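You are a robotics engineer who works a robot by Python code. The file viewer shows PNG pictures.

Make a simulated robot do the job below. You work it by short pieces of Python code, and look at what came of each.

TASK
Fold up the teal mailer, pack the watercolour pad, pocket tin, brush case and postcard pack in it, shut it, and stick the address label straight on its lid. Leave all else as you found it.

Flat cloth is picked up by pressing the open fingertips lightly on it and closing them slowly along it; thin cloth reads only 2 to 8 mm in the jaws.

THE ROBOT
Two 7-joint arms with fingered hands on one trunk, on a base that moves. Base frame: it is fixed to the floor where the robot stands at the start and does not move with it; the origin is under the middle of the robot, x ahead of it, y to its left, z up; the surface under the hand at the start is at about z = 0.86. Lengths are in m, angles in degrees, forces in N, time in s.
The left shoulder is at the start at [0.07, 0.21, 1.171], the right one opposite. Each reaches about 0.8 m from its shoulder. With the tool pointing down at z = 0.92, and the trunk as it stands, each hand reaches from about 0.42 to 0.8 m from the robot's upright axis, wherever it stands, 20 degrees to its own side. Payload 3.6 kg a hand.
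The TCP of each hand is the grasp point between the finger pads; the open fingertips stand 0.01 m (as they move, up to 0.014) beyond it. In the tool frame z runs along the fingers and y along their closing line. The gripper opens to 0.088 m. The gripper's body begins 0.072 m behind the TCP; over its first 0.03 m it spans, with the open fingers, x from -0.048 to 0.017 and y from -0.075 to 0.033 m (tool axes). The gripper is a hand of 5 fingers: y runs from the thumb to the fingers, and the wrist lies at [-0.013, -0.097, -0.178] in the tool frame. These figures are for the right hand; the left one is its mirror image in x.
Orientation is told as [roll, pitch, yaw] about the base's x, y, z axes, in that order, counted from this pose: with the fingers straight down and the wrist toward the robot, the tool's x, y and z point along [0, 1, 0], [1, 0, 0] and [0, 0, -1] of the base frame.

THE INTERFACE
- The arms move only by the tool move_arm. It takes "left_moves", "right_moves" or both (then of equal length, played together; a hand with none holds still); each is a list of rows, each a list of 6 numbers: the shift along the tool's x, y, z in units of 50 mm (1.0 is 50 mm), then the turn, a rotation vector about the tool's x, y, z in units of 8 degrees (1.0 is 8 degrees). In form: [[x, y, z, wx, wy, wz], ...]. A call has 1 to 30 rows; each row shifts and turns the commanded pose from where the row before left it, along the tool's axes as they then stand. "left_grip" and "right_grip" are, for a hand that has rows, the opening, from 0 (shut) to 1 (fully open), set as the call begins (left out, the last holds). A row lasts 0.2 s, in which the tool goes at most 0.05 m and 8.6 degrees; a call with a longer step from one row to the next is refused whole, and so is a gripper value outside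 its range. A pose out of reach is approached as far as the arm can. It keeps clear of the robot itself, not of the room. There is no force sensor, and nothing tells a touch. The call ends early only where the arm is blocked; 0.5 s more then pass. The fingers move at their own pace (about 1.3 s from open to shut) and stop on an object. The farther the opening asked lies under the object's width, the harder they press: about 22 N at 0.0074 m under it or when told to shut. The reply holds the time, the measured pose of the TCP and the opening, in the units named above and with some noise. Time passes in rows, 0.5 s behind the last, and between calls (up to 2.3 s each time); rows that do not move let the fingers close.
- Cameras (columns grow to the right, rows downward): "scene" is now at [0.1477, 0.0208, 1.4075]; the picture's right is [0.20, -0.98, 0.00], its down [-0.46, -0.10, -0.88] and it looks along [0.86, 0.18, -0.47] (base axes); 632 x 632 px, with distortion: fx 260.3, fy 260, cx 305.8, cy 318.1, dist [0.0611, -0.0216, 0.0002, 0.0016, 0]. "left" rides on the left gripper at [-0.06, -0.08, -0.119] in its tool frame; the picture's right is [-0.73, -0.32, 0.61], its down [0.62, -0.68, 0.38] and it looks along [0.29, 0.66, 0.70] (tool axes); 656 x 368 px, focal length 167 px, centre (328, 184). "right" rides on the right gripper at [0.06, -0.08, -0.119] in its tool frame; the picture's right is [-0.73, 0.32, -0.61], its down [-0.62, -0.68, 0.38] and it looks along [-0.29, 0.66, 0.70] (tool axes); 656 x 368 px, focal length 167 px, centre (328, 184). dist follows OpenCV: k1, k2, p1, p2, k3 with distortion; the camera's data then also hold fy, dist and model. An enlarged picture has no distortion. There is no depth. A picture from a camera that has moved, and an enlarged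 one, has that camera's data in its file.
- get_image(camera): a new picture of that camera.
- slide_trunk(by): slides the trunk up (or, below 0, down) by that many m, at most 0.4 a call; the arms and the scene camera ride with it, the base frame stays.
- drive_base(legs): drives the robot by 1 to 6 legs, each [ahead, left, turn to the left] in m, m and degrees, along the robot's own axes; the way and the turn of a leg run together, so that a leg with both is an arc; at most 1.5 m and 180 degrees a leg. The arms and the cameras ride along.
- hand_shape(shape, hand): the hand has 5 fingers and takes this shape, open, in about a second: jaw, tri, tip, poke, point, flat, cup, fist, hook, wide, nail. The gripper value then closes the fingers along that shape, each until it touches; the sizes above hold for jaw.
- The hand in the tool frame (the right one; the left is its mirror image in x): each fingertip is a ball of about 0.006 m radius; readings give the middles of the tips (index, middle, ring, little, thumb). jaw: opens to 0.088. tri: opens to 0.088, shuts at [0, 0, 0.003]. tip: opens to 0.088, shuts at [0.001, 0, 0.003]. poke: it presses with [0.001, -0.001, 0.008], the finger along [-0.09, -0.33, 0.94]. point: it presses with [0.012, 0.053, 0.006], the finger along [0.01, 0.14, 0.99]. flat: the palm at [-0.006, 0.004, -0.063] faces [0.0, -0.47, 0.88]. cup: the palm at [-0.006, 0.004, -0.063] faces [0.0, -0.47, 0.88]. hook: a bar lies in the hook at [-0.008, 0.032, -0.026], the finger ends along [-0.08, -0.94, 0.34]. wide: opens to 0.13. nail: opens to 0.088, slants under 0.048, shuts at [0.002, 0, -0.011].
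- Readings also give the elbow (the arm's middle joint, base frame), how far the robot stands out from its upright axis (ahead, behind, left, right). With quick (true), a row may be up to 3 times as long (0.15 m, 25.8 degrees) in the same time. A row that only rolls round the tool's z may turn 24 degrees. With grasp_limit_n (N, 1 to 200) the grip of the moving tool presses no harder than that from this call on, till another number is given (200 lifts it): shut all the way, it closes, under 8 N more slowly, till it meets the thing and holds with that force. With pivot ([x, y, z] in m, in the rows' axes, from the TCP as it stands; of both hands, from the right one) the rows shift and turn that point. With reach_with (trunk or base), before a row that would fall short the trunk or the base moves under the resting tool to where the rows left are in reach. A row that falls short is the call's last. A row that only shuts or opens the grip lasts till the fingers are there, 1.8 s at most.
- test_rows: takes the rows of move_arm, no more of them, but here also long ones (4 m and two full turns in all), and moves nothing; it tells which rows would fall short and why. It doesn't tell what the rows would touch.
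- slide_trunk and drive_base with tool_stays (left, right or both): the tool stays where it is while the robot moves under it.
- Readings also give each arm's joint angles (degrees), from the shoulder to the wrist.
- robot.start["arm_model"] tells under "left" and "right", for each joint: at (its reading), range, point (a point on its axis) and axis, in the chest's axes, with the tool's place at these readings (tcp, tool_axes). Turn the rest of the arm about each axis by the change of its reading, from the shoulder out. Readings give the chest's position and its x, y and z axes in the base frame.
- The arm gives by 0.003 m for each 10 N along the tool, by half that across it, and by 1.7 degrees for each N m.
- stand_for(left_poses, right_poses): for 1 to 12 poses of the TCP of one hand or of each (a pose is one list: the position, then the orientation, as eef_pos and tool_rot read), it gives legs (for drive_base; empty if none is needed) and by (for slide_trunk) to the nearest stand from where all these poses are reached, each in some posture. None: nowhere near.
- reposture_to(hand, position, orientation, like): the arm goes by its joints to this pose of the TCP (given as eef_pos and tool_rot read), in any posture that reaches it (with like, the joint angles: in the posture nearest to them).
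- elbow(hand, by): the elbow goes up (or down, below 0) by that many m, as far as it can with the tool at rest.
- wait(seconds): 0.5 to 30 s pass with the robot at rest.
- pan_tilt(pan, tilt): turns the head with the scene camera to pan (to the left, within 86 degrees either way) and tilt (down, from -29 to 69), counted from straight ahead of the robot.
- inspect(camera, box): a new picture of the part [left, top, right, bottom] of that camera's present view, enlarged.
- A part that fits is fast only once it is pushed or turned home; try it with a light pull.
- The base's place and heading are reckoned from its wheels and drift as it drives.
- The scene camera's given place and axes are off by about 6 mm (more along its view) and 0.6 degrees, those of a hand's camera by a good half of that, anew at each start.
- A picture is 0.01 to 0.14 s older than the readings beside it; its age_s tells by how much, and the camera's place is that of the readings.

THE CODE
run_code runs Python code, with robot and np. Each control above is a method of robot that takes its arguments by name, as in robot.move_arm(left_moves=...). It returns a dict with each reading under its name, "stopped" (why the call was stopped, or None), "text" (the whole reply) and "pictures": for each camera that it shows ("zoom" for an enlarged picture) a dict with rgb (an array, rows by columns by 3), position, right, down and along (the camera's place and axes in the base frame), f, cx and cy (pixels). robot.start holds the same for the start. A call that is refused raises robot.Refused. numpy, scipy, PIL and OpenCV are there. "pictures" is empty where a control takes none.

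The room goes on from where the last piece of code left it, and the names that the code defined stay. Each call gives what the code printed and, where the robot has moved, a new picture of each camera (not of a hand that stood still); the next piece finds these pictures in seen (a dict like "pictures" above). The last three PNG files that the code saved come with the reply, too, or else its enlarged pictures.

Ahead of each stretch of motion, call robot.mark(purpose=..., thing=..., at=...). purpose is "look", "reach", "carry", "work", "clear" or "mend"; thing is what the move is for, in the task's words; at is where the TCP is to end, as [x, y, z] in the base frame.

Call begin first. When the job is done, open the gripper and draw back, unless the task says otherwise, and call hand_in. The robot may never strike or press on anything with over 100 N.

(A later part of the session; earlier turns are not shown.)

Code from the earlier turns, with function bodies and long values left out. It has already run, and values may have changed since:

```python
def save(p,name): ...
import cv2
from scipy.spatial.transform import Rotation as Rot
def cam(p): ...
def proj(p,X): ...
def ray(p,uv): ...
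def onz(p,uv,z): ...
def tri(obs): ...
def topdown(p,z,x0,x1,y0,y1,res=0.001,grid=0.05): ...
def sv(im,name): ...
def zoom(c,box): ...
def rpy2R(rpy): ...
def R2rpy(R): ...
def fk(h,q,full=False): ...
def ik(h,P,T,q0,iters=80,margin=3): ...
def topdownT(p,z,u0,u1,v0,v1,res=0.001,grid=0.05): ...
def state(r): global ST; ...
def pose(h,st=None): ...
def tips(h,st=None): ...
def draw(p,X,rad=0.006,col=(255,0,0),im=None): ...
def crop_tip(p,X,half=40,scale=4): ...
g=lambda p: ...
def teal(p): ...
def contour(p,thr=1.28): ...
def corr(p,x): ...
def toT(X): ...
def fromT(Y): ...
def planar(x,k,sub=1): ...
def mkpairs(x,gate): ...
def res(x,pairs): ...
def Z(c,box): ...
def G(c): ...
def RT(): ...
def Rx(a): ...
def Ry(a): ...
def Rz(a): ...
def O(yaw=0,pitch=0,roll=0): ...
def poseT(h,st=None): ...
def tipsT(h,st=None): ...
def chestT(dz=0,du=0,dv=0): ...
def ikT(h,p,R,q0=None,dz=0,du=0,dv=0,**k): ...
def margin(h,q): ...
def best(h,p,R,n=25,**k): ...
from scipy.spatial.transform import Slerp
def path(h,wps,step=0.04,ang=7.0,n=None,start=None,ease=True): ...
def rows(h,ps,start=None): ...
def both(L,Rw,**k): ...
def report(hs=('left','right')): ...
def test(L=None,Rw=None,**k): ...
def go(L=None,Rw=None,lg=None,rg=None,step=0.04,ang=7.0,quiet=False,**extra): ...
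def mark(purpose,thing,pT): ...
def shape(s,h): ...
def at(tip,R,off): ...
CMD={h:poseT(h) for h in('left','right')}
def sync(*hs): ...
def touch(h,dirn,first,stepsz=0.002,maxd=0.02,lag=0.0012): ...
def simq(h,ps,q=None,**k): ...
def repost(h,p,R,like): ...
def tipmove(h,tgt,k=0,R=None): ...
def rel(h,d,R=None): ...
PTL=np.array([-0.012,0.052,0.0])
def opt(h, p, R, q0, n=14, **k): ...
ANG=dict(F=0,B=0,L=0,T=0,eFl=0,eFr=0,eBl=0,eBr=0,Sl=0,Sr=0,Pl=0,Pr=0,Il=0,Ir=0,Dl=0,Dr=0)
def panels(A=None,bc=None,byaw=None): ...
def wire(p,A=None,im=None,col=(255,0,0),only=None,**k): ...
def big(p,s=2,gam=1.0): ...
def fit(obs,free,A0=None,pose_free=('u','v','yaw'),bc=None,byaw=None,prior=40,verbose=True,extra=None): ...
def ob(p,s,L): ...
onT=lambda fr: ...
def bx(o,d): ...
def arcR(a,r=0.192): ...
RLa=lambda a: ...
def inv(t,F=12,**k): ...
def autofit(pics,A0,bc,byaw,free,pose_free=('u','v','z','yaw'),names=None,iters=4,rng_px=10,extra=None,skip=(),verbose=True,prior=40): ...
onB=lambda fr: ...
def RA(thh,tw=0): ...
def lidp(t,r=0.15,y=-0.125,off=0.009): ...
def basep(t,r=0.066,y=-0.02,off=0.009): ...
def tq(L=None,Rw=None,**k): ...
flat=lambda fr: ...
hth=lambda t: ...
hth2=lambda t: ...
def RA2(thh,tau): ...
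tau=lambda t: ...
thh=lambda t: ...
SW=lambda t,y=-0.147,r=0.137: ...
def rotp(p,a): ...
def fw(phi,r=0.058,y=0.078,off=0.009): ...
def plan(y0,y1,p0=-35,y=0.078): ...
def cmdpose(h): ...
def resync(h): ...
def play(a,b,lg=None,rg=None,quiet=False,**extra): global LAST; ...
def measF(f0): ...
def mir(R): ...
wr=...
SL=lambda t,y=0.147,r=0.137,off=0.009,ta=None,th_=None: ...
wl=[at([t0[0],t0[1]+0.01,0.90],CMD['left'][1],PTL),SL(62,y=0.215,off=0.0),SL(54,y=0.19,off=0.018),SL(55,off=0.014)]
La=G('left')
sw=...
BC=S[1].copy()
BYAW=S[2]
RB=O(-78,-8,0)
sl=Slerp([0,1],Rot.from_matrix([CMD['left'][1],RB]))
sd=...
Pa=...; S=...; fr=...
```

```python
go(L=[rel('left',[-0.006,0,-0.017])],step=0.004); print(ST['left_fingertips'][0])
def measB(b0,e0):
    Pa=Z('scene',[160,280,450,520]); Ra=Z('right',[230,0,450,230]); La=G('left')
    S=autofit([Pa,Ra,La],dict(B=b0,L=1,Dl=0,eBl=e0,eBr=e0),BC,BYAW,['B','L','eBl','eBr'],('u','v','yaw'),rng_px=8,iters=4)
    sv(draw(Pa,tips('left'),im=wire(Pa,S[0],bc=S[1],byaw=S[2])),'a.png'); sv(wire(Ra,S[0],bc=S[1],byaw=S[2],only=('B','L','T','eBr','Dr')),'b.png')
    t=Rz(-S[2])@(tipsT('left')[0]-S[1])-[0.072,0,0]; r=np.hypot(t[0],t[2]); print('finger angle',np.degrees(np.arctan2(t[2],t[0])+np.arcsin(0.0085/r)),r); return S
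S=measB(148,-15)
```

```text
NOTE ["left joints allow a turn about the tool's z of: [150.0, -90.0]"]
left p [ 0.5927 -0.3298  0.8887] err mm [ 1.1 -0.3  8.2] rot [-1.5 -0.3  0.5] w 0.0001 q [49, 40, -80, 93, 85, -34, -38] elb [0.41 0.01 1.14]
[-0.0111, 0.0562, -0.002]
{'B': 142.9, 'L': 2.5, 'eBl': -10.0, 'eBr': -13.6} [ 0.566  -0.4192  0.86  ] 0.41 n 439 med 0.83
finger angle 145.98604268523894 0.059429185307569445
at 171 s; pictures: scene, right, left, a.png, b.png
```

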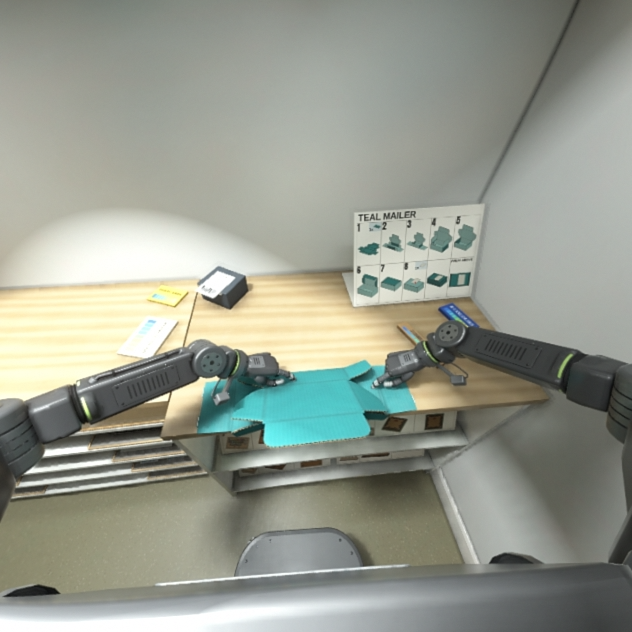

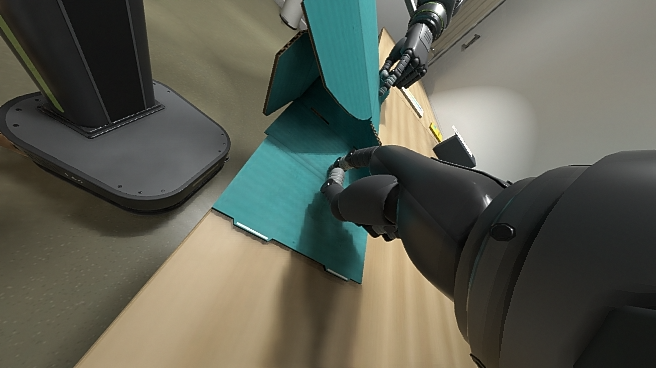

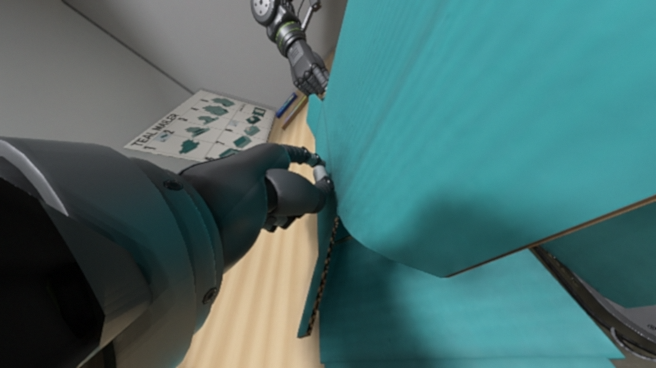

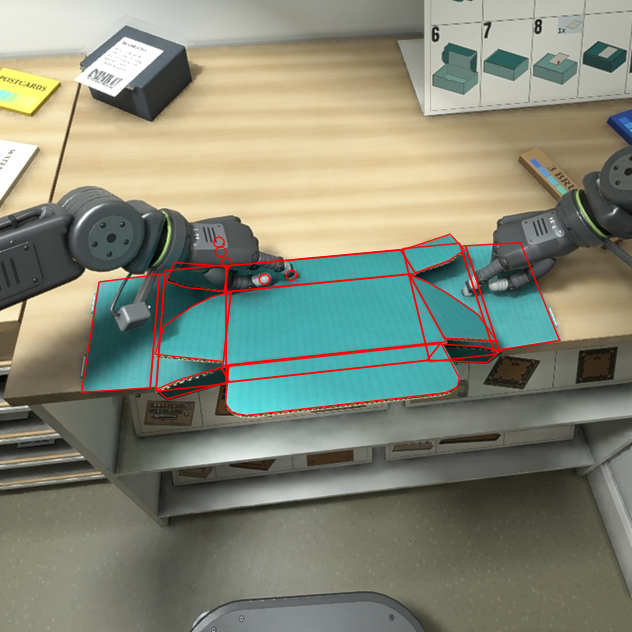

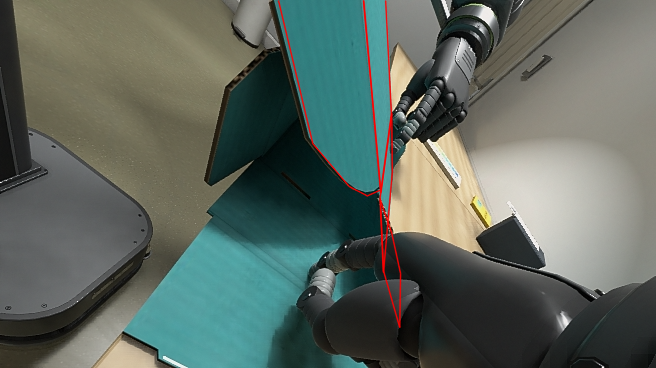

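```python
go(L=[rel('left',[-0.002,0,-0.006])],step=0.003); state(robot.wait(seconds=9)); report(); print(ST['left_fingertips'][0])
S=measB(150,-20)
```

```text
NOTE ["left joints allow a turn about the tool's z of: [150.0, -90.0]"]
left p [ 0.5905 -0.3326  0.8848] err mm [ 0.9 -3.  10.3] rot [-2.1 -0.5  0.5] w 0.0805 q [48, 40, -80, 92, 86, -32, -39] elb [0.41 0.02 1.14]
left p [ 0.5895 -0.3329  0.882 ] err mm [-0.1 -3.3  7.5] rot [-1.2 -0.3  0. ] w 0.0805 q [49, 39, -81, 92, 84, -33, -38] elb [0.41 0.01 1.13]
right p [ 0.5774 -0.6484  0.8658] err mm [2.  2.  6.8] rot [1.7 0.1 0.2] w 0.0803 q [60, 55, -95, 76, 127, -49, -93] elb [ 0.34 -0.81  1.2 ]
[-0.0108, 0.0516, -0.0008]
{'B': 146.5, 'L': 10.0, 'eBl': -17.7, 'eBr': -45.6} [ 0.5657 -0.4188  0.86  ] 0.43 n 333 med 0.96
finger angle 155.6564232138773 0.05710458270126192
at 183 s; pictures: scene, left, a.png, b.png
```

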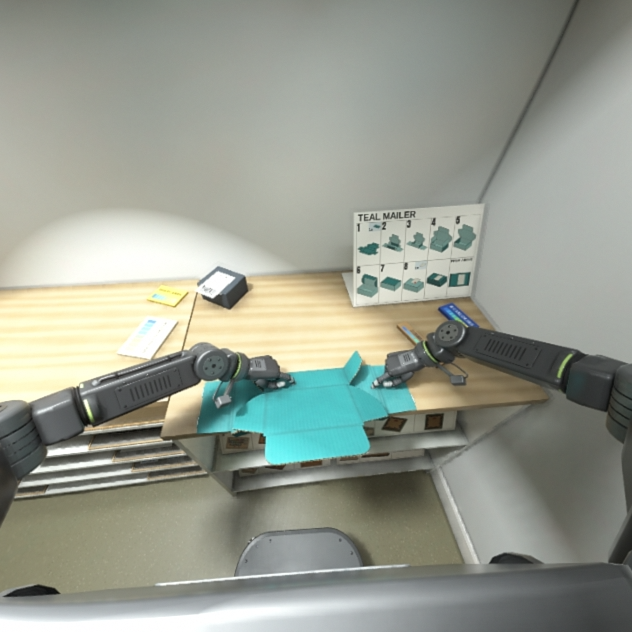

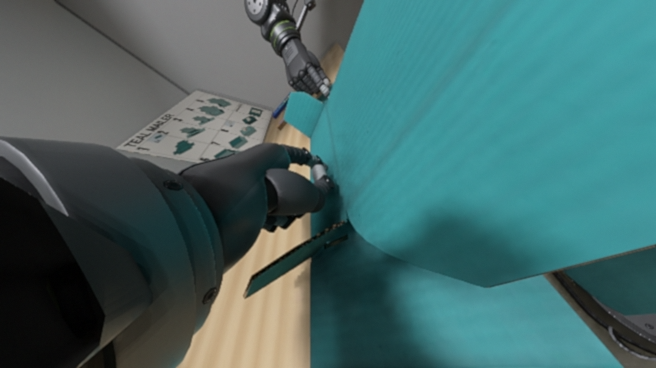

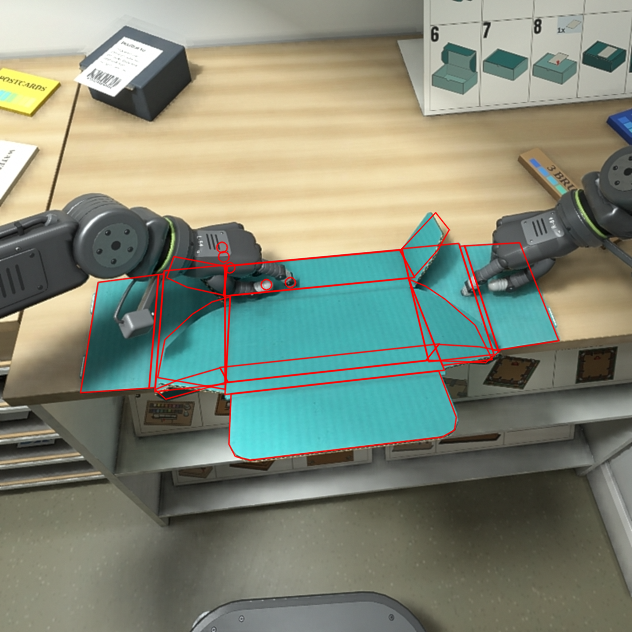

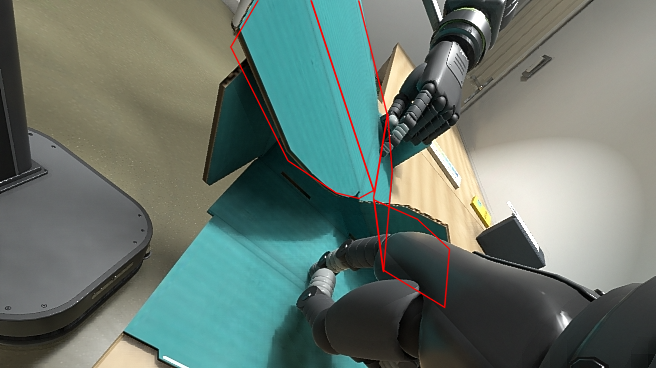

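```python
Rf=SL(131,ta=76,y=0.143,th_=146)[1]
sl=Slerp([0,1],Rot.from_matrix([CMD['left'][1],Rf]))
bk=[at(lidp(t,r=r,y=y,off=0.009),sl(k).as_matrix(),PTL) for t,r,y,k in((150,0.06,0.035,0),(138,0.075,0.035,0.1),(133,0.135,0.05,0.5),(130,0.145,0.10,0.8),(128,0.145,0.143,1.0))]
bk+=[SL(120,ta=56,y=0.145,th_=132,r=0.145),SL(110,ta=42,y=0.146,r=0.145)]+[SL(t,r=0.145) for t in(100,90,80,70)]
if tq(L=bk,step=0.02):
    mark('clear','back wall of the mailer',bk[-1][0]); go(L=bk,step=0.02)
    Pa=Z('scene',[160,240,450,520]); La=G('left'); Ra=G('right')
    for b in(76,84): S=autofit([Pa,La,Ra],dict(B=b,eBl=-20,eBr=-20),BC,BYAW,['F','B','L','eBl','eBr','Dr','Dl'],('u','v','yaw'),rng_px=10,iters=4)
    sv(draw(Pa,tips('left'),im=wire(Pa,S[0],bc=S[1],byaw=S[2])),'a.png'); sv(np.vstack([wire(Ra,S[0],bc=S[1],byaw=S[2]),wire(La,S[0],bc=S[1],byaw=S[2])]),'b.png')
```

```text
T 24 every row is in reach
NOTE ["left joints allow a turn about the tool's z of: [40.0, -90.0]"]
left p [ 0.6431 -0.2537  0.9926] err mm [-0.8 -0.8  0.8] rot [ 0.2 -0.2 -0. ] w 0.0 q [24, 38, -39, 72, 142, -53, -4] elb [0.34 0.02 1.08]
{'F': 79.4, 'B': 81.3, 'L': -6.8, 'eBl': -15.8, 'eBr': -18.7, 'Dr': 42.5, 'Dl': -5.7} [ 0.5656 -0.4173  0.86  ] 0.49 n 509 med 0.91
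{'F': 79.5, 'B': 87.1, 'L': -1.0, 'eBl': -13.3, 'eBr': -21.0, 'Dr': 20.5, 'Dl': 22.9} [ 0.5656 -0.4171  0.86  ] 0.51 n 529 med 1.1
at 188 s; pictures: scene, right, left, a.png, b.png
```

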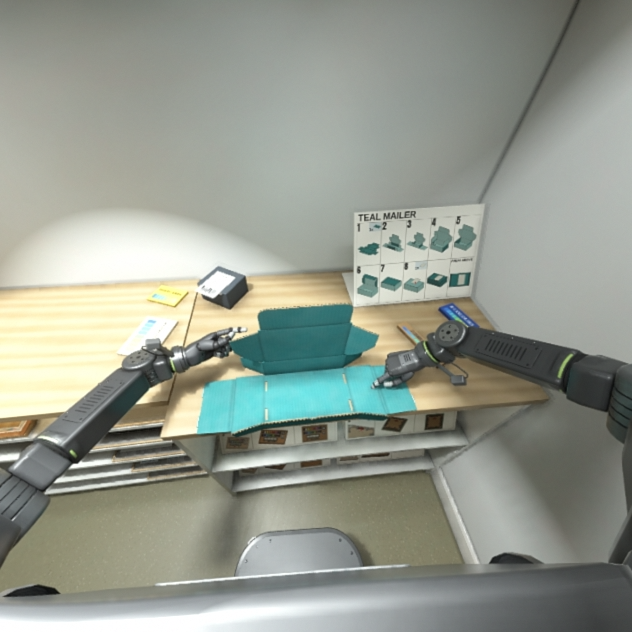

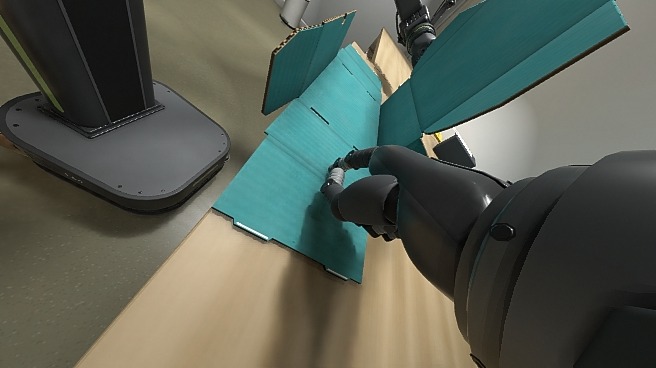

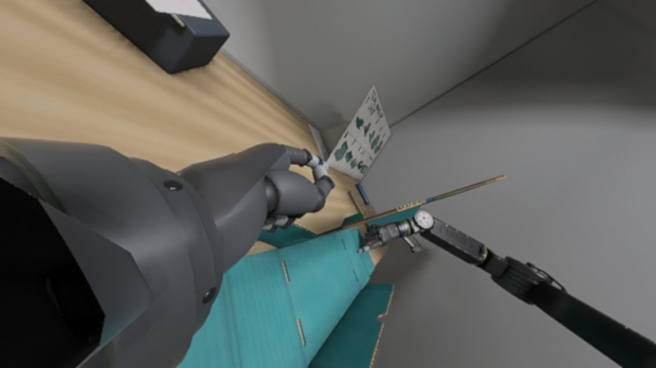

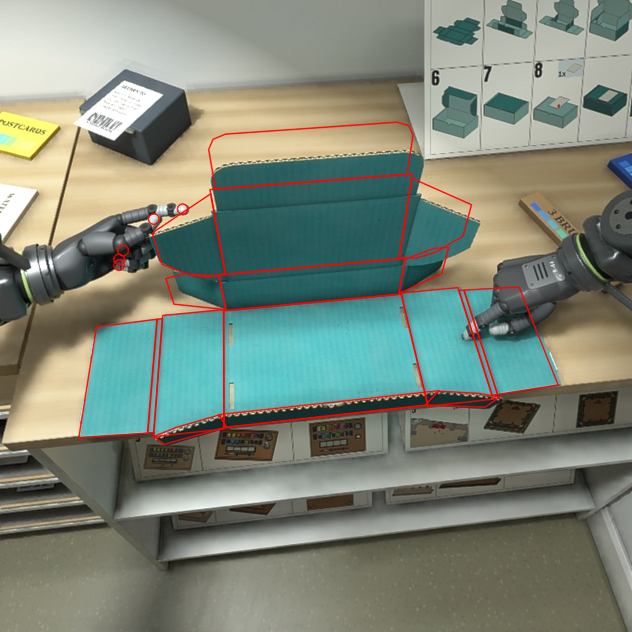

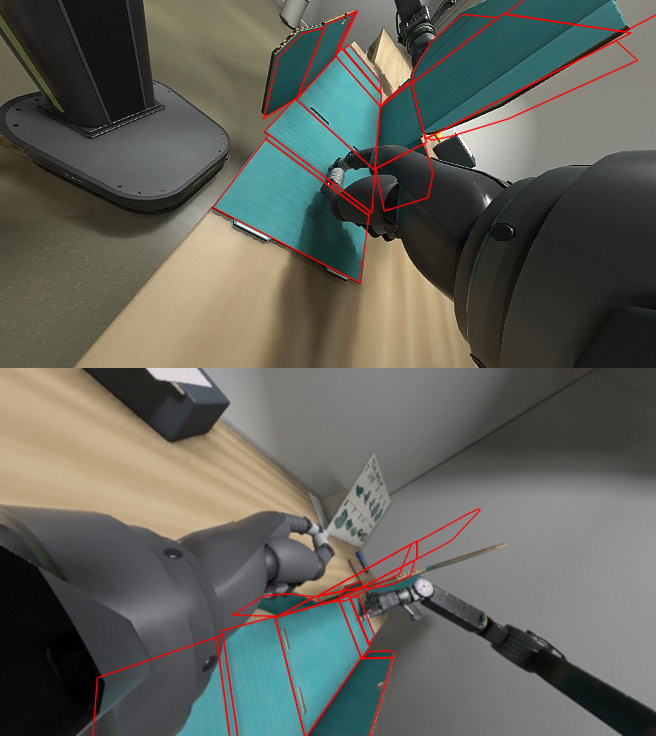

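```python
S=autofit([Pa,La,Ra],dict(B=94,eBl=-30,eBr=-30,F=80),BC,BYAW,['F','B','L','eBl','eBr','Dr','Dl','eFl','eFr'],('u','v','yaw'),rng_px=10,iters=5)
sv(draw(Pa,tips('left'),im=wire(Pa,S[0],bc=S[1],byaw=S[2])),'a.png'); sv(np.vstack([wire(Ra,S[0],bc=S[1],byaw=S[2]),wire(La,S[0],bc=S[1],byaw=S[2])]),'b.png')
```

```text
{'F': 79.4, 'B': 95.9, 'L': -1.3, 'eBl': -29.3, 'eBr': -26.6, 'Dr': 17.4, 'Dl': 1.9, 'eFl': -9.3, 'eFr': -9.4} [ 0.5658 -0.4178  0.86  ] 0.53 n 658 med 0.8
at 188 s; pictures: a.png, b.png
```

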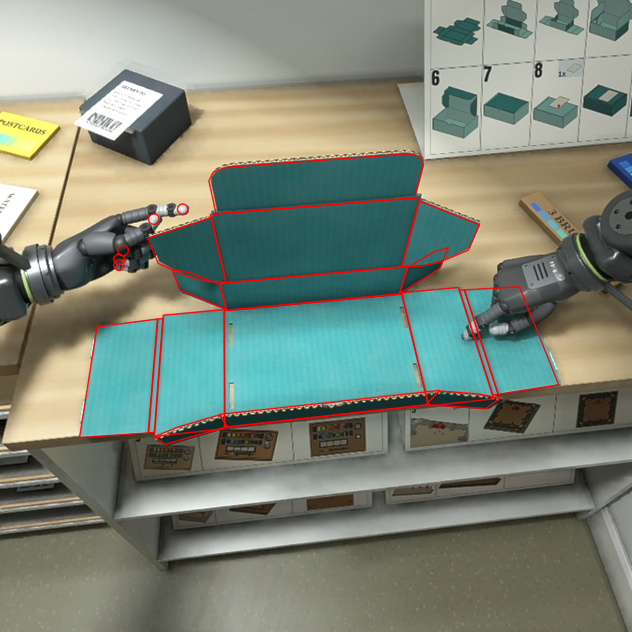

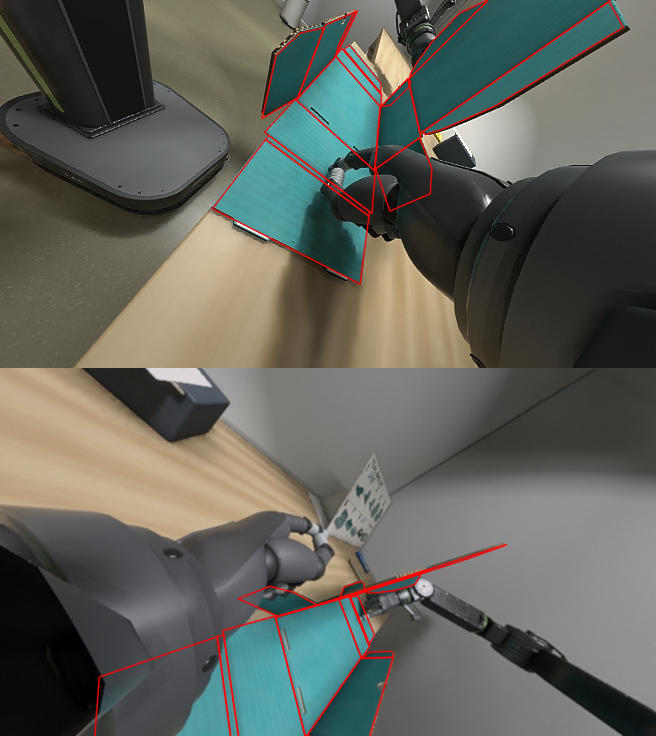

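```python
BC=S[1].copy(); BYAW=S[2]; CR=bx(BC,[0.072,0,0]); ANG.update({k:S[0][k] for k in('F','B','L','eBl','eBr','Dr','Dl','eFl','eFr')})
def earp(fb,s,e,wall,r=0.052,b=0.033,off=0.009):
    """fb: 'F' or 'B'; s: +1 left, -1 right; ball centre on the ear's outer face"""
    n='e'+fb+('l' if s>0 else 'r'); p,R=panels({fb:wall,n:e})[1][n]
    return p+R@[r,(s if fb=='F' else -s)*b,-off]
def OB(yaw,pitch=0,roll=0): return O(yaw+BYAW,pitch,roll)
sync('left')
tbl=[(-45,95,-82,-22),(-29,95,-82,-22),(0,97,-82,-22),(30,95,-80,-20),(60,92,-76,-17),(90,90,-66,-13),(115,86,-52,-10),(140,81,-38,-7),(158,78,-30,-6),(168,77,-27,-6)]
sw=[at(earp('B',1,e,w,r=0.056 if e<20 else 0.052),OB(y,p),PTL) for e,w,y,p in tbl]
p,R=CMD['left']; sl=Slerp([0,1],Rot.from_matrix([R,sw[0][1]]))
ap=[at(bx(BC,[0.125,0.20,0.115]),sl(0.45).as_matrix(),PTL),at(bx(BC,[0.128,0.185,0.06]),sl(0.95).as_matrix(),PTL)]
print([ (Rz(-BYAW)@(w[0]+w[1]@PTL-BC)).round(3).tolist() for w in sw])
tq(L=ap+sw); simq('left',path('left',ap+sw));
```

```text
[[0.115, 0.144, 0.037], [0.104, 0.155, 0.036], [0.077, 0.167, 0.034], [0.051, 0.16, 0.031], [0.03, 0.144, 0.032], [0.02, 0.12, 0.033], [0.023, 0.097, 0.036], [0.037, 0.076, 0.039], [0.052, 0.066, 0.038], [0.06, 0.062, 0.037]]
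  T 27 every row is in reach
0 [ 26  37 -38  69 141 -56  -7] 0.0 [0.34 0.01 1.08]
3 [ 32  35 -38  57 136 -68 -26] 0.0 [0.37 0.   1.09]
6 [ 37  34 -38  47 130 -77 -45] 0.0 [ 0.39 -0.    1.11]
9 [ 43  33 -44  42 128 -77 -64] 0.0 [ 0.41 -0.01  1.12]
12 [ 44  32 -46  42 121 -75 -81] 0.0 [ 0.41 -0.02  1.12]
15 [ 42  32 -47  49 115 -66 -93] 0.0 [ 0.41 -0.02  1.11]
18 [ 26  47 -50  86 107 -44 -74] 0.0 [0.33 0.05 1.11]
21 [ 26  50 -59 107  54 -31  -8] 0.0 [0.32 0.06 1.11]
24 [ 17  37 -49 113  20 -53  24] 0.0 [0.3  0.01 1.06]
26 [ 16  28 -48 110  10 -61  32] 0.0 [ 0.31 -0.03  1.04]
at 188 s; pictures: scene
```

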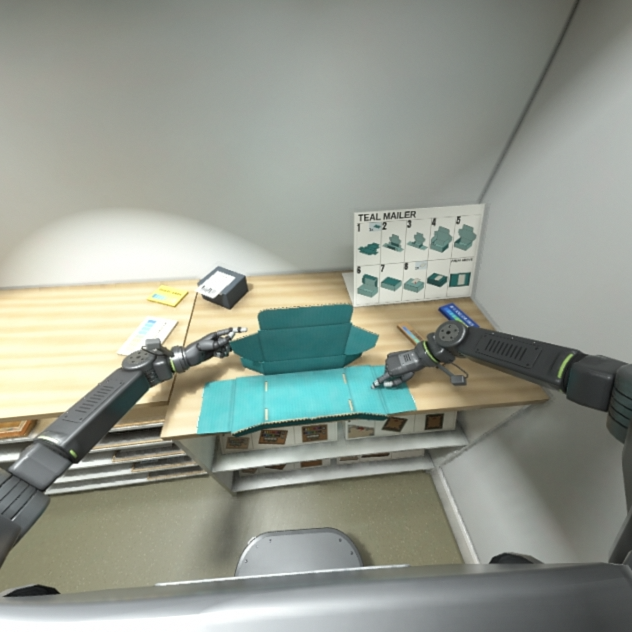

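```python
tbl=[(-45,95,-80,-12,.014),(-29,95,-80,-12,.0135),(0,96,-80,-11,.0135),(20,94,-80,-11,.014),(40,92,-79,-11,.014),(65,91,-75,-11,.015),(90,90,-66,-11,.018),(115,88,-52,-9,.02),(140,85,-38,-7,.022),(158,82,-30,-6,.022),(169,81,-27,-6,.022)]
sw=[at(earp('B',1,e,w,r=0.057 if e<50 else 0.054,b=b),OB(y,p),PTL) for e,w,y,p,b in tbl]
print([ (Rz(-BYAW)@(w[0]+w[1]@PTL-BC)).round(3).tolist() for w in sw])
p,R=CMD['left']; sl=Slerp([0,1],Rot.from_matrix([R,sw[0][1]]))
ap=[at(bx(BC,[0.125,0.20,0.115]),sl(0.45).as_matrix(),PTL),at(bx(BC,[0.128,0.18,0.055]),sl(0.97).as_matrix(),PTL),at(bx(BC,[0.124,0.15,0.02]),sw[0][1],PTL)]
if tq(L=ap+sw):
    mark('reach','rear left ear of the mailer',sw[0][0]); ok=go(L=ap,step=0.03); print(tipsT('left')[0])
    sync('left'); mark('work','rear left ear of the mailer',sw[-1][0]); ok=ok and go(L=sw[:5],step=0.01); report(['right'])
    Pa=Z('scene',[160,260,450,500]); Ra=G('right')
    S=autofit([Pa,Ra],dict(B=93,eBl=40),BC,BYAW,['B','eBl'],('u','v','yaw'),rng_px=10,iters=4)
    sv(draw(Pa,tips('left'),im=wire(Pa,S[0],bc=S[1],byaw=S[2])),'a.png'); sv(big(Z('scene',[200,320,300,420]),1,0.7),'b.png')
```

```text
[[0.117, 0.144, 0.018], [0.106, 0.156, 0.017], [0.08, 0.168, 0.014], [0.06, 0.167, 0.013], [0.042, 0.16, 0.013], [0.027, 0.141, 0.014], [0.018, 0.12, 0.018], [0.02, 0.096, 0.022], [0.032, 0.075, 0.026], [0.047, 0.064, 0.026], [0.057, 0.059, 0.025]]
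  T 28 every row is in reach
NOTE ["left joints allow a turn about the tool's z of: [30.0, -40.0]"]
left p [ 0.6892 -0.2148  0.8696] err mm [-1.7 -0.3  0.4] rot [-0.2  0.1 -0.1] w 0.0 q [42, 32, -52, 57, 104, -59, -82] elb [ 0.41 -0.02  1.11]
[ 0.6861 -0.2675  0.8801]
NOTE ["left joints allow a turn about the tool's z of: [130.0, -110.0]"]
left p [ 0.6079 -0.205   0.8629] err mm [ 0.2  0.1 -0.1] rot [ 0.4 -0.3  0.1] w 0.0807 q [30, 46, -52, 83, 99, -49, -70] elb [0.34 0.05 1.11]
right p [ 0.5777 -0.6481  0.8659] err mm [2.3 2.2 6.9] rot [1.7 0.1 0.3] w 0.0806 q [60, 55, -95, 76, 127, -49, -93] elb [ 0.34 -0.81  1.2 ]
{'B': 95.0, 'eBl': 36.3} [ 0.5657 -0.4179  0.86  ] 0.56 n 392 med 0.74
at 195 s; pictures: scene, right, left, a.png, b.png
```

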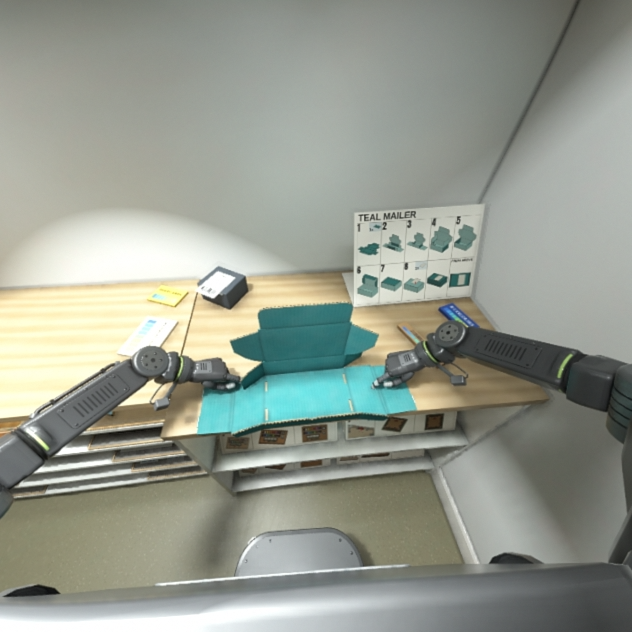

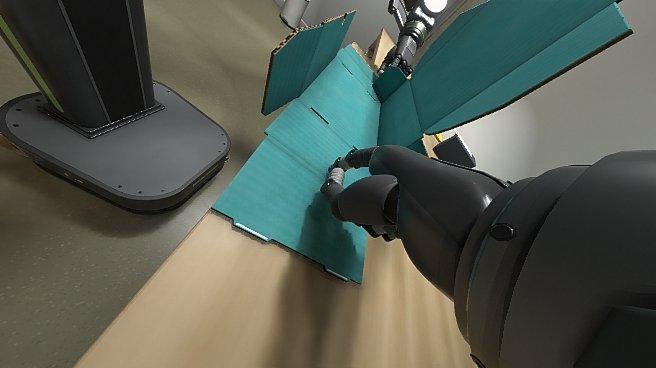

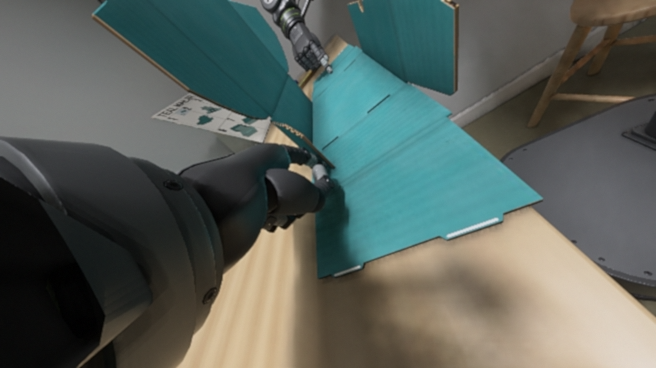

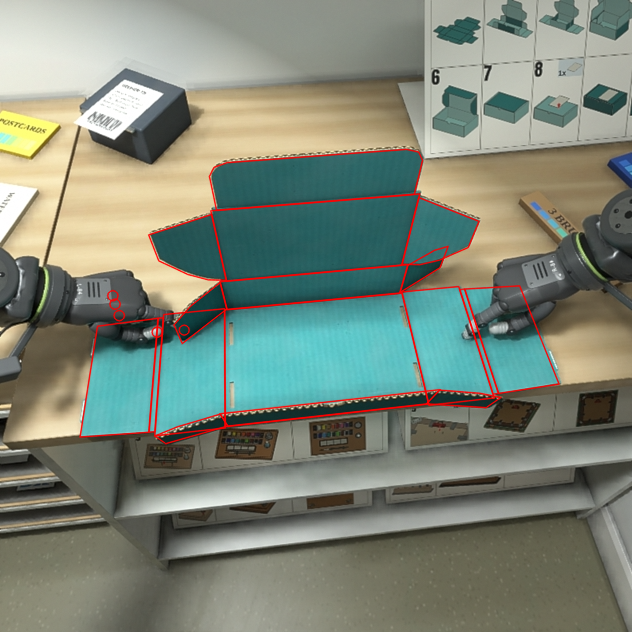

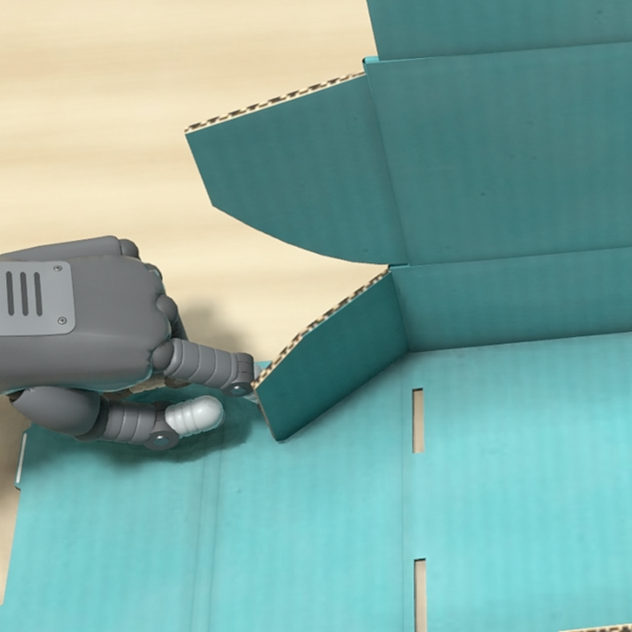

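```python
ok=go(L=sw[5:],step=0.012); report(['right'])
Pa=Z('scene',[160,260,450,500]); Ra=Z('right',[300,20,480,170]); La=G('left')
S=autofit([Pa,Ra,La],dict(B=86,eBl=165),BC,BYAW,['B'],('u','v','yaw'),rng_px=14,iters=5,skip=('eBl',))
sv(draw(Pa,tips('left'),im=wire(Pa,S[0],bc=S[1],byaw=S[2])),'a.png'); sv(np.vstack([big(Ra,1,0.6),wire(Ra,S[0],bc=S[1],byaw=S[2],im=big(Ra,1,0.6),only=('eBl','B'))]),'b.png')
```

```text
NOTE ["left joints allow a turn about the tool's z of: [220.0, -50.0]"]
left p [ 0.5808 -0.3256  0.8783] err mm [-0.1 -1.3 -1. ] rot [0.  0.  0.1] w 0.0807 q [11, 23, -42, 109, 7, -60, 26] elb [ 0.28 -0.05  1.02]
right p [ 0.5776 -0.6487  0.8658] err mm [2.2 1.6 6.8] rot [1.7 0.1 0.3] w 0.0003 q [60, 55, -95, 75, 127, -49, -93] elb [ 0.34 -0.81  1.2 ]
{'B': 82.6} [ 0.5659 -0.4184  0.86  ] 0.56 n 381 med 0.73
at 198 s; pictures: scene, right, left, a.png, b.png
```

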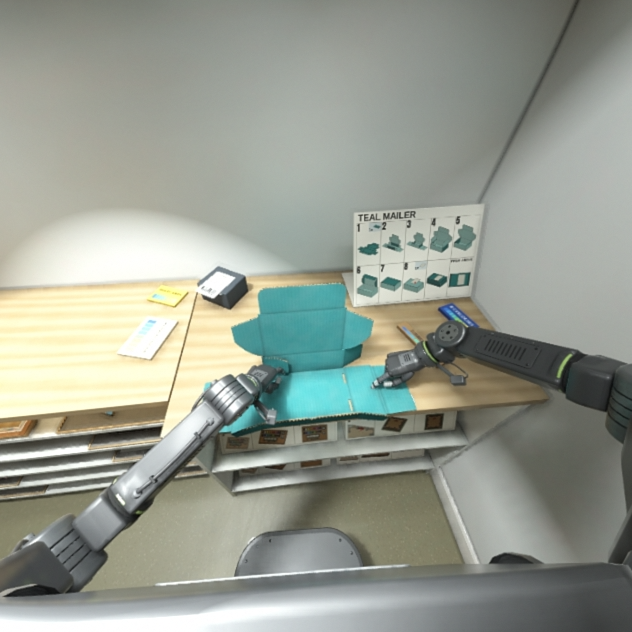

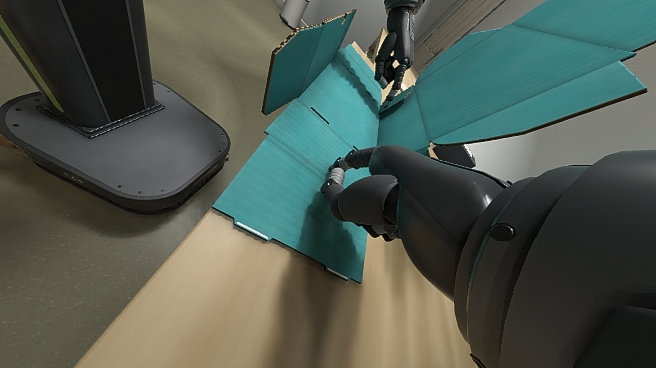

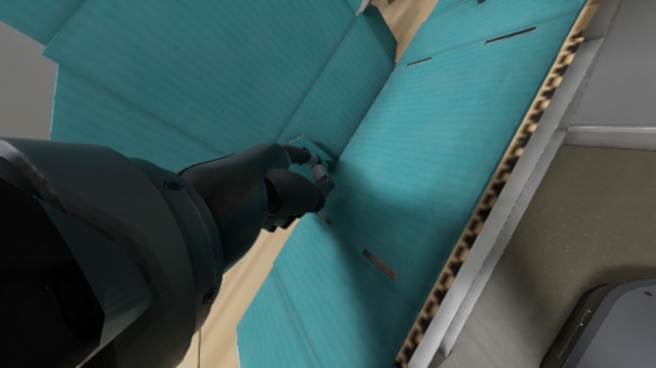

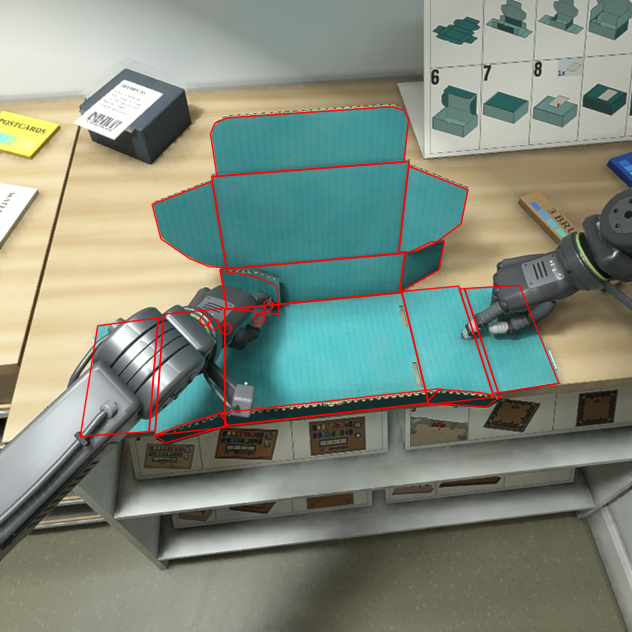

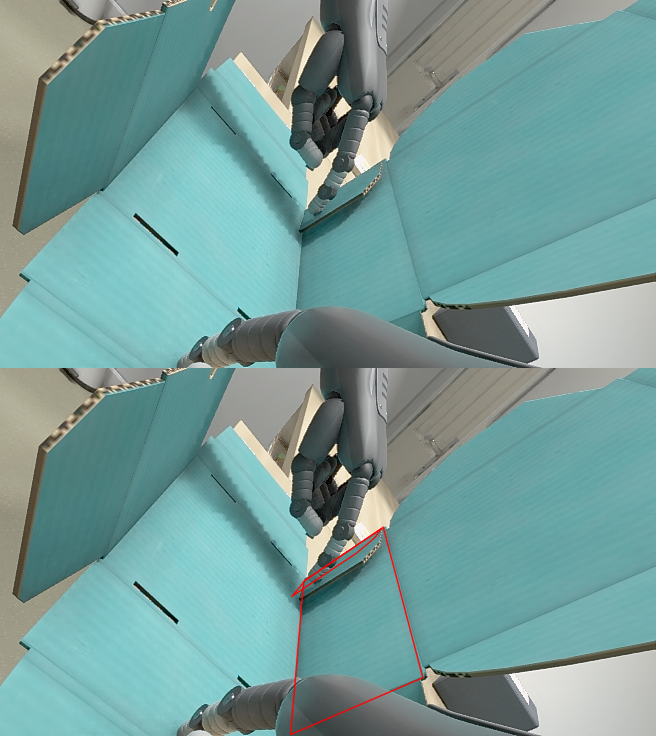

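```python
state(robot.wait(seconds=2.0))
bk=sw[9:5:-1]+[at(bx(BC,[0.015,0.16,0.03]),OB(-62,-11),PTL)]
mark('clear','rear left ear of the mailer',bk[-1][0]); go(L=bk,step=0.02)
Pa=Z('scene',[160,260,450,500]); Ra=Z('right',[300,20,480,170]); La=G('left')
for e in(80,92,104): S=autofit([Pa,Ra,La],dict(B=91,eBl=e),BC,BYAW,['B','eBl'],('u','v','yaw'),rng_px=10,iters=5)
sv(np.hstack([big(Z('scene',[210,320,310,420]),1,0.7),wire(Z('scene',[210,320,310,420]),dict(B=S[0]['B'],eBl=90))]),'a.png')
```

```text
NOTE ["left joints allow a turn about the tool's z of: [190.0, 0.0]"]
left p [ 0.5673 -0.2083  0.8811] err mm [ 1.8 -1.2  1. ] rot [ 0.2 -0.1 -0.4] w 0.0805 q [23, 57, -56, 104, 78, -30, -34] elb [0.3  0.09 1.13]
{'B': 92.2, 'eBl': 93.9} [ 0.5663 -0.4207  0.86  ] 0.49 n 404 med 1.02
{'B': 92.2, 'eBl': 93.9} [ 0.5663 -0.4207  0.86  ] 0.49 n 404 med 1.0
{'B': 92.2, 'eBl': 100.2} [ 0.5663 -0.4206  0.86  ] 0.49 n 402 med 0.94
at 203 s; pictures: scene, left, a.png
```

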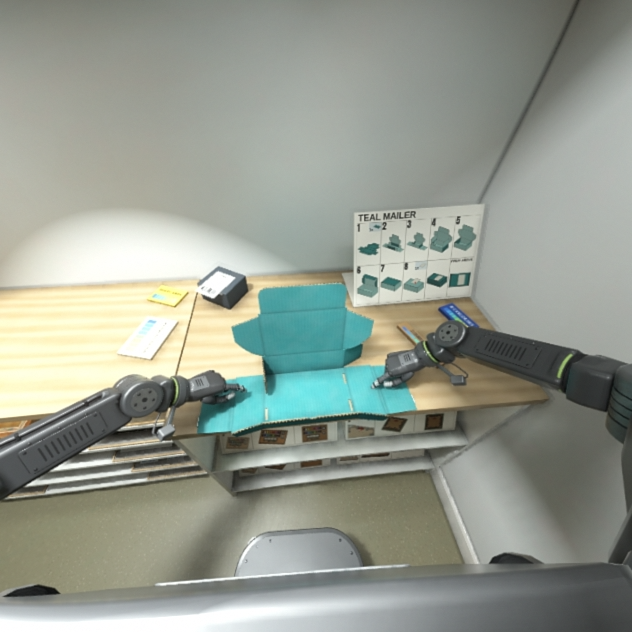

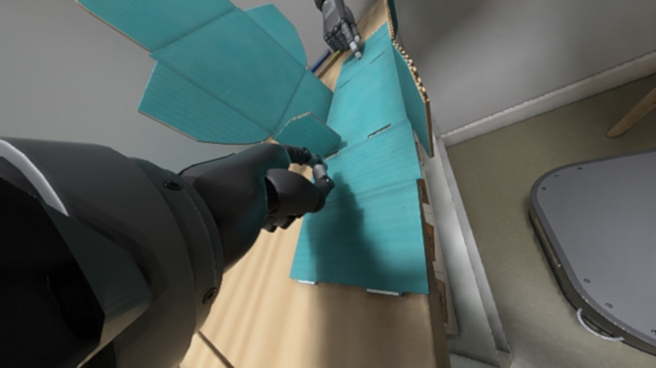

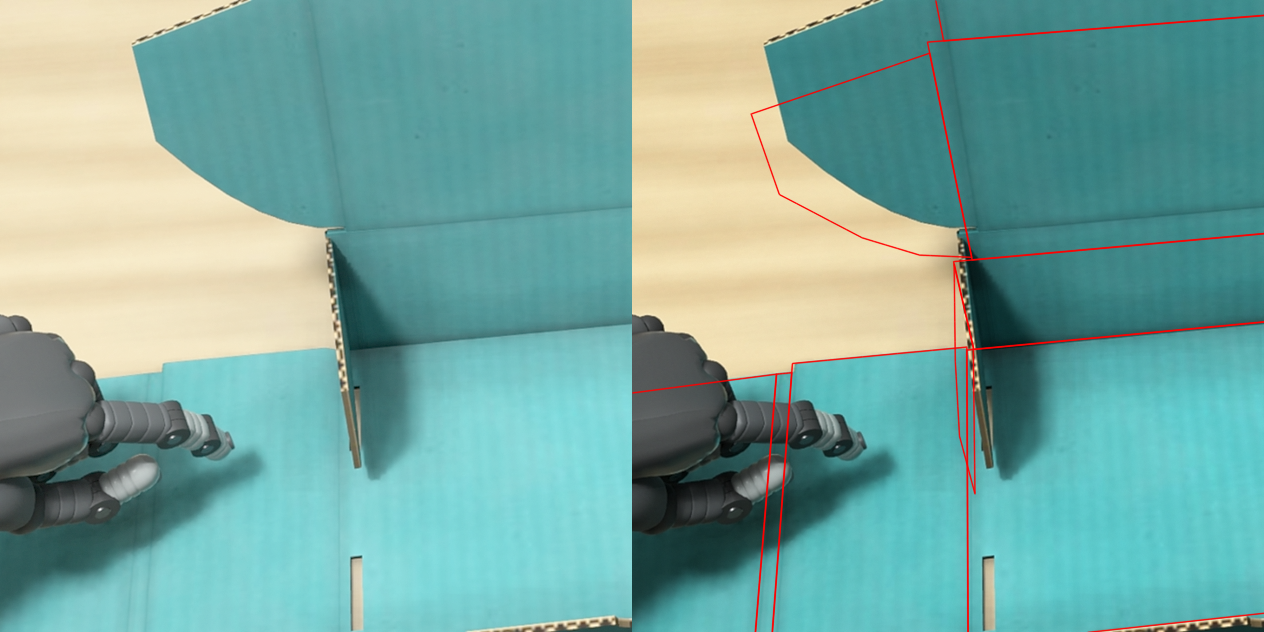

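```python
from scipy.ndimage import map_coordinates
def scan(pics,A,key,vals,names,bc=None,byaw=None):
    Gs=[]
    for p in pics:
        a=cv2.GaussianBlur(np.log(np.asarray(p['rgb']).astype(np.float32)+12),(0,0),1.0)
        Gs.append((cv2.Sobel(a,cv2.CV_32F,1,0),cv2.Sobel(a,cv2.CV_32F,0,1)))
    out=[]
    for v in vals:
        Pn=panels({**A,key:v},bc,byaw)[0]; sc=0
        X=np.vstack([np.linspace(Pn[n][i],Pn[n][(i+1)%len(Pn[n])],max(2,int(np.linalg.norm(Pn[n][i]-Pn[n][(i+1)%len(Pn[n])])/0.004)),endpoint=False) for n in names for i in range(len(Pn[n]))])
        for p,(gx,gy) in zip(pics,Gs):
            uv=proj(p,X@RT().T); d=np.roll(uv,-1,0)-uv; d/=np.linalg.norm(d,axis=1)[:,None]+1e-9
            ok=(uv[:,0]>1)&(uv[:,1]>1)&(uv[:,0]<gx.shape[1]-2)&(uv[:,1]<gx.shape[0]-2); i=uv[ok].round().astype(int)
            m=np.linalg.norm(gx[i[:,1],i[:,0]]*(-d[ok,1:2])+gy[i[:,1],i[:,0]]*d[ok,0:1],axis=1); sc+=np.minimum(m,0.8).sum()
        out.append(sc)
    return float(vals[int(np.argmax(out))])
ANG['B']=scan([Pa,La],ANG,'B',np.arange(70,105,0.5),('L','T','Dl','Dr')); ANG['eBl']=scan([Pa,La,Ra],ANG,'eBl',np.arange(70,120,1),('eBl',)); print(ANG['B'],ANG['eBl'])
sync('left')
tbl=[(-25,80,-88,.016),(-9,81,-88,.016),(15,85,-88,.016),(40,86,-88,.015),(65,85,-88,.015),(90,82,-90,.015),(115,79,-93,.015),(140,75,-97,.015),(158,73,-100,.015),(169,72,-101,.015)]
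sw=[at(earp('F',1,e,w,r=0.055,b=b),OB(y,-10),PTL) for e,w,y,b in tbl]
print([ (Rz(-BYAW)@(w[0]+w[1]@PTL-BC)).round(3).tolist() for w in sw])
ap=[at(bx(BC,[-0.03,0.203,0.025]),OB(-80,-10),PTL),at(bx(BC,[-0.095,0.203,0.02]),OB(-88,-10),PTL),at(bx(BC,[-0.11,0.175,0.016]),OB(-88,-10),PTL)]
if tq(L=ap+sw):
    mark('reach','front left ear of the mailer',sw[0][0]); ok=go(L=ap,step=0.03)
    mark('work','front left ear of the mailer',sw[-1][0]); ok=ok and go(L=sw,step=0.012); report(['right'])
    Pa=Z('scene',[160,260,450,500]); Ra=Z('right',[240,0,420,150]); La=G('left')
    f=scan([Pa,Ra],ANG,'F',np.arange(60,95,0.5),('F','eFr')); e=scan([Ra,La],{**ANG,'F':f},'eFl',np.arange(140,181,1),('eFl',)); print(f,e)
    sv(np.vstack([big(Ra,1,0.6),wire(Ra,dict(F=f,eFl=e),im=big(Ra,1,0.6),only=('eFl','F'))]),'b.png'); sv(wire(Pa,dict(F=f,eFl=e)),'a.png')
```

```text
82.0 95.0
[[-0.106, 0.157, 0.01], [-0.092, 0.163, 0.013], [-0.068, 0.166, 0.016], [-0.045, 0.158, 0.017], [-0.027, 0.142, 0.019], [-0.02, 0.119, 0.023], [-0.022, 0.095, 0.025], [-0.035, 0.074, 0.025], [-0.049, 0.063, 0.023], [-0.058, 0.058, 0.02]]
  T 12 every row is in reach
NOTE ["left joints allow a turn about the tool's z of: [210.0, -20.0]"]
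left p [ 0.4624 -0.19    0.8664] err mm [-1.5  2.1 -0.6] rot [ 0.  -0.1  0.6] w 0.0805 q [16, 64, -57, 110, 100, -38, -72] elb [0.28 0.11 1.16]
NOTE ["left joints allow a turn about the tool's z of: [150.0, -110.0]"]
left p [ 0.5277 -0.3115  0.8706] err mm [-0.4  0.4 -0.6] rot [0.1 0.2 0.5] w 0.0005 q [34, 39, -63, 94, 92, -54, -67] elb [0.37 0.02 1.1 ]
right p [ 0.5772 -0.6492  0.8665] err mm [1.8 1.1 7.5] rot [1.7 0.1 0.3] w 0.0 q [60, 55, -95, 76, 127, -49, -93] elb [ 0.34 -0.82  1.2 ]
80.5 168.0
at 209 s; pictures: scene, left, b.png, a.png
```

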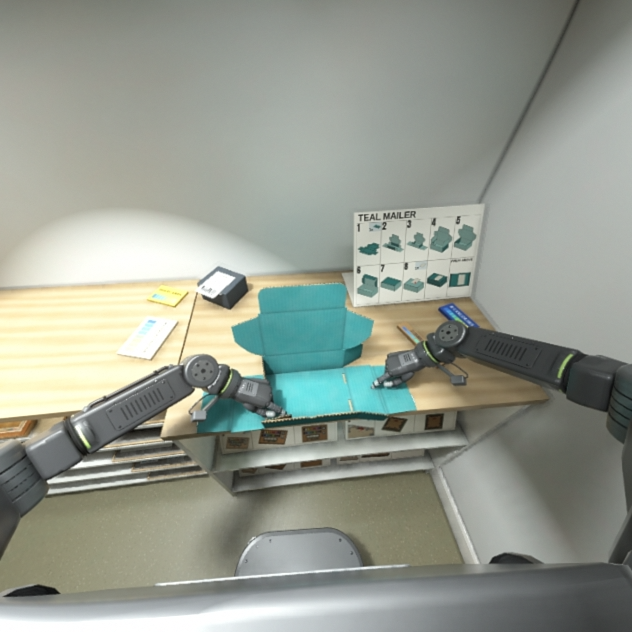

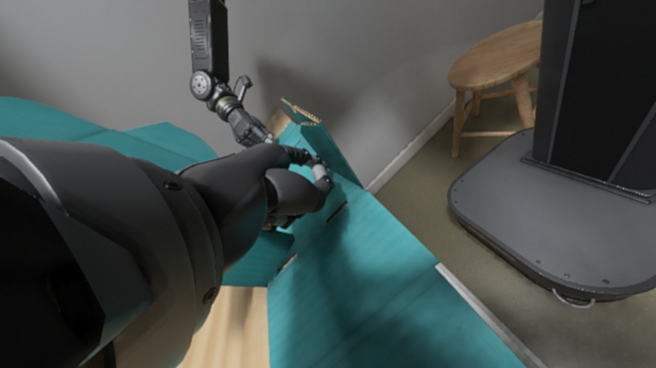

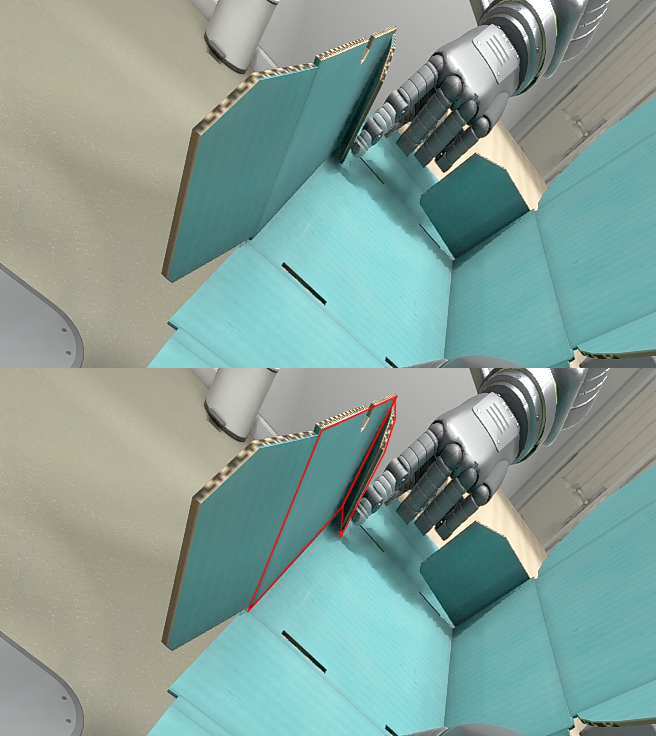

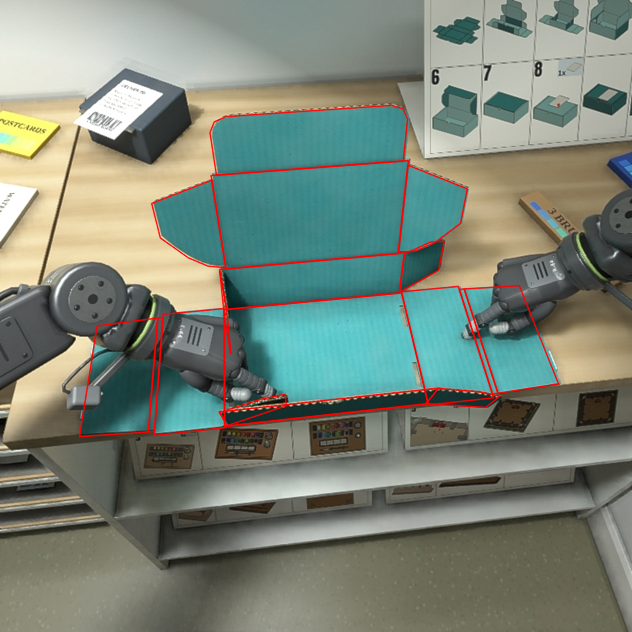

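```python
print(ANG,BC,BYAW)
r=robot.wait(seconds=2); state(r); report()
```

```text
{'F': np.float64(79.41154075251796), 'B': 82.0, 'L': np.float64(-1.347644004117674), 'T': 0, 'eFl': np.float64(-9.255269736970622), 'eFr': np.float64(-9.372268052576523), 'eBl': 95.0, 'eBr': np.float64(-26.56440459843195), 'Sl': 0, 'Sr': 0, 'Pl': 0, 'Pr': 0, 'Il': 0, 'Ir': 0, 'Dl': np.float64(1.8506615749208277), 'Dr': np.float64(17.36704400794911)} [ 0.5658 -0.4178  0.86  ] 0.5266507196638127
left p [ 0.5277 -0.3114  0.8705] err mm [-0.5  0.6 -0.7] rot [-0.2  0.2  0.5] w 0.0807 q [34, 39, -63, 94, 92, -54, -67] elb [0.37 0.02 1.1 ]
right p [ 0.5773 -0.6488  0.8666] err mm [1.9 1.5 7.6] rot [1.7 0.1 0.2] w 0.0 q [60, 55, -95, 76, 127, -49, -93] elb [ 0.34 -0.82  1.2 ]
at 211 s; pictures: scene, left
```

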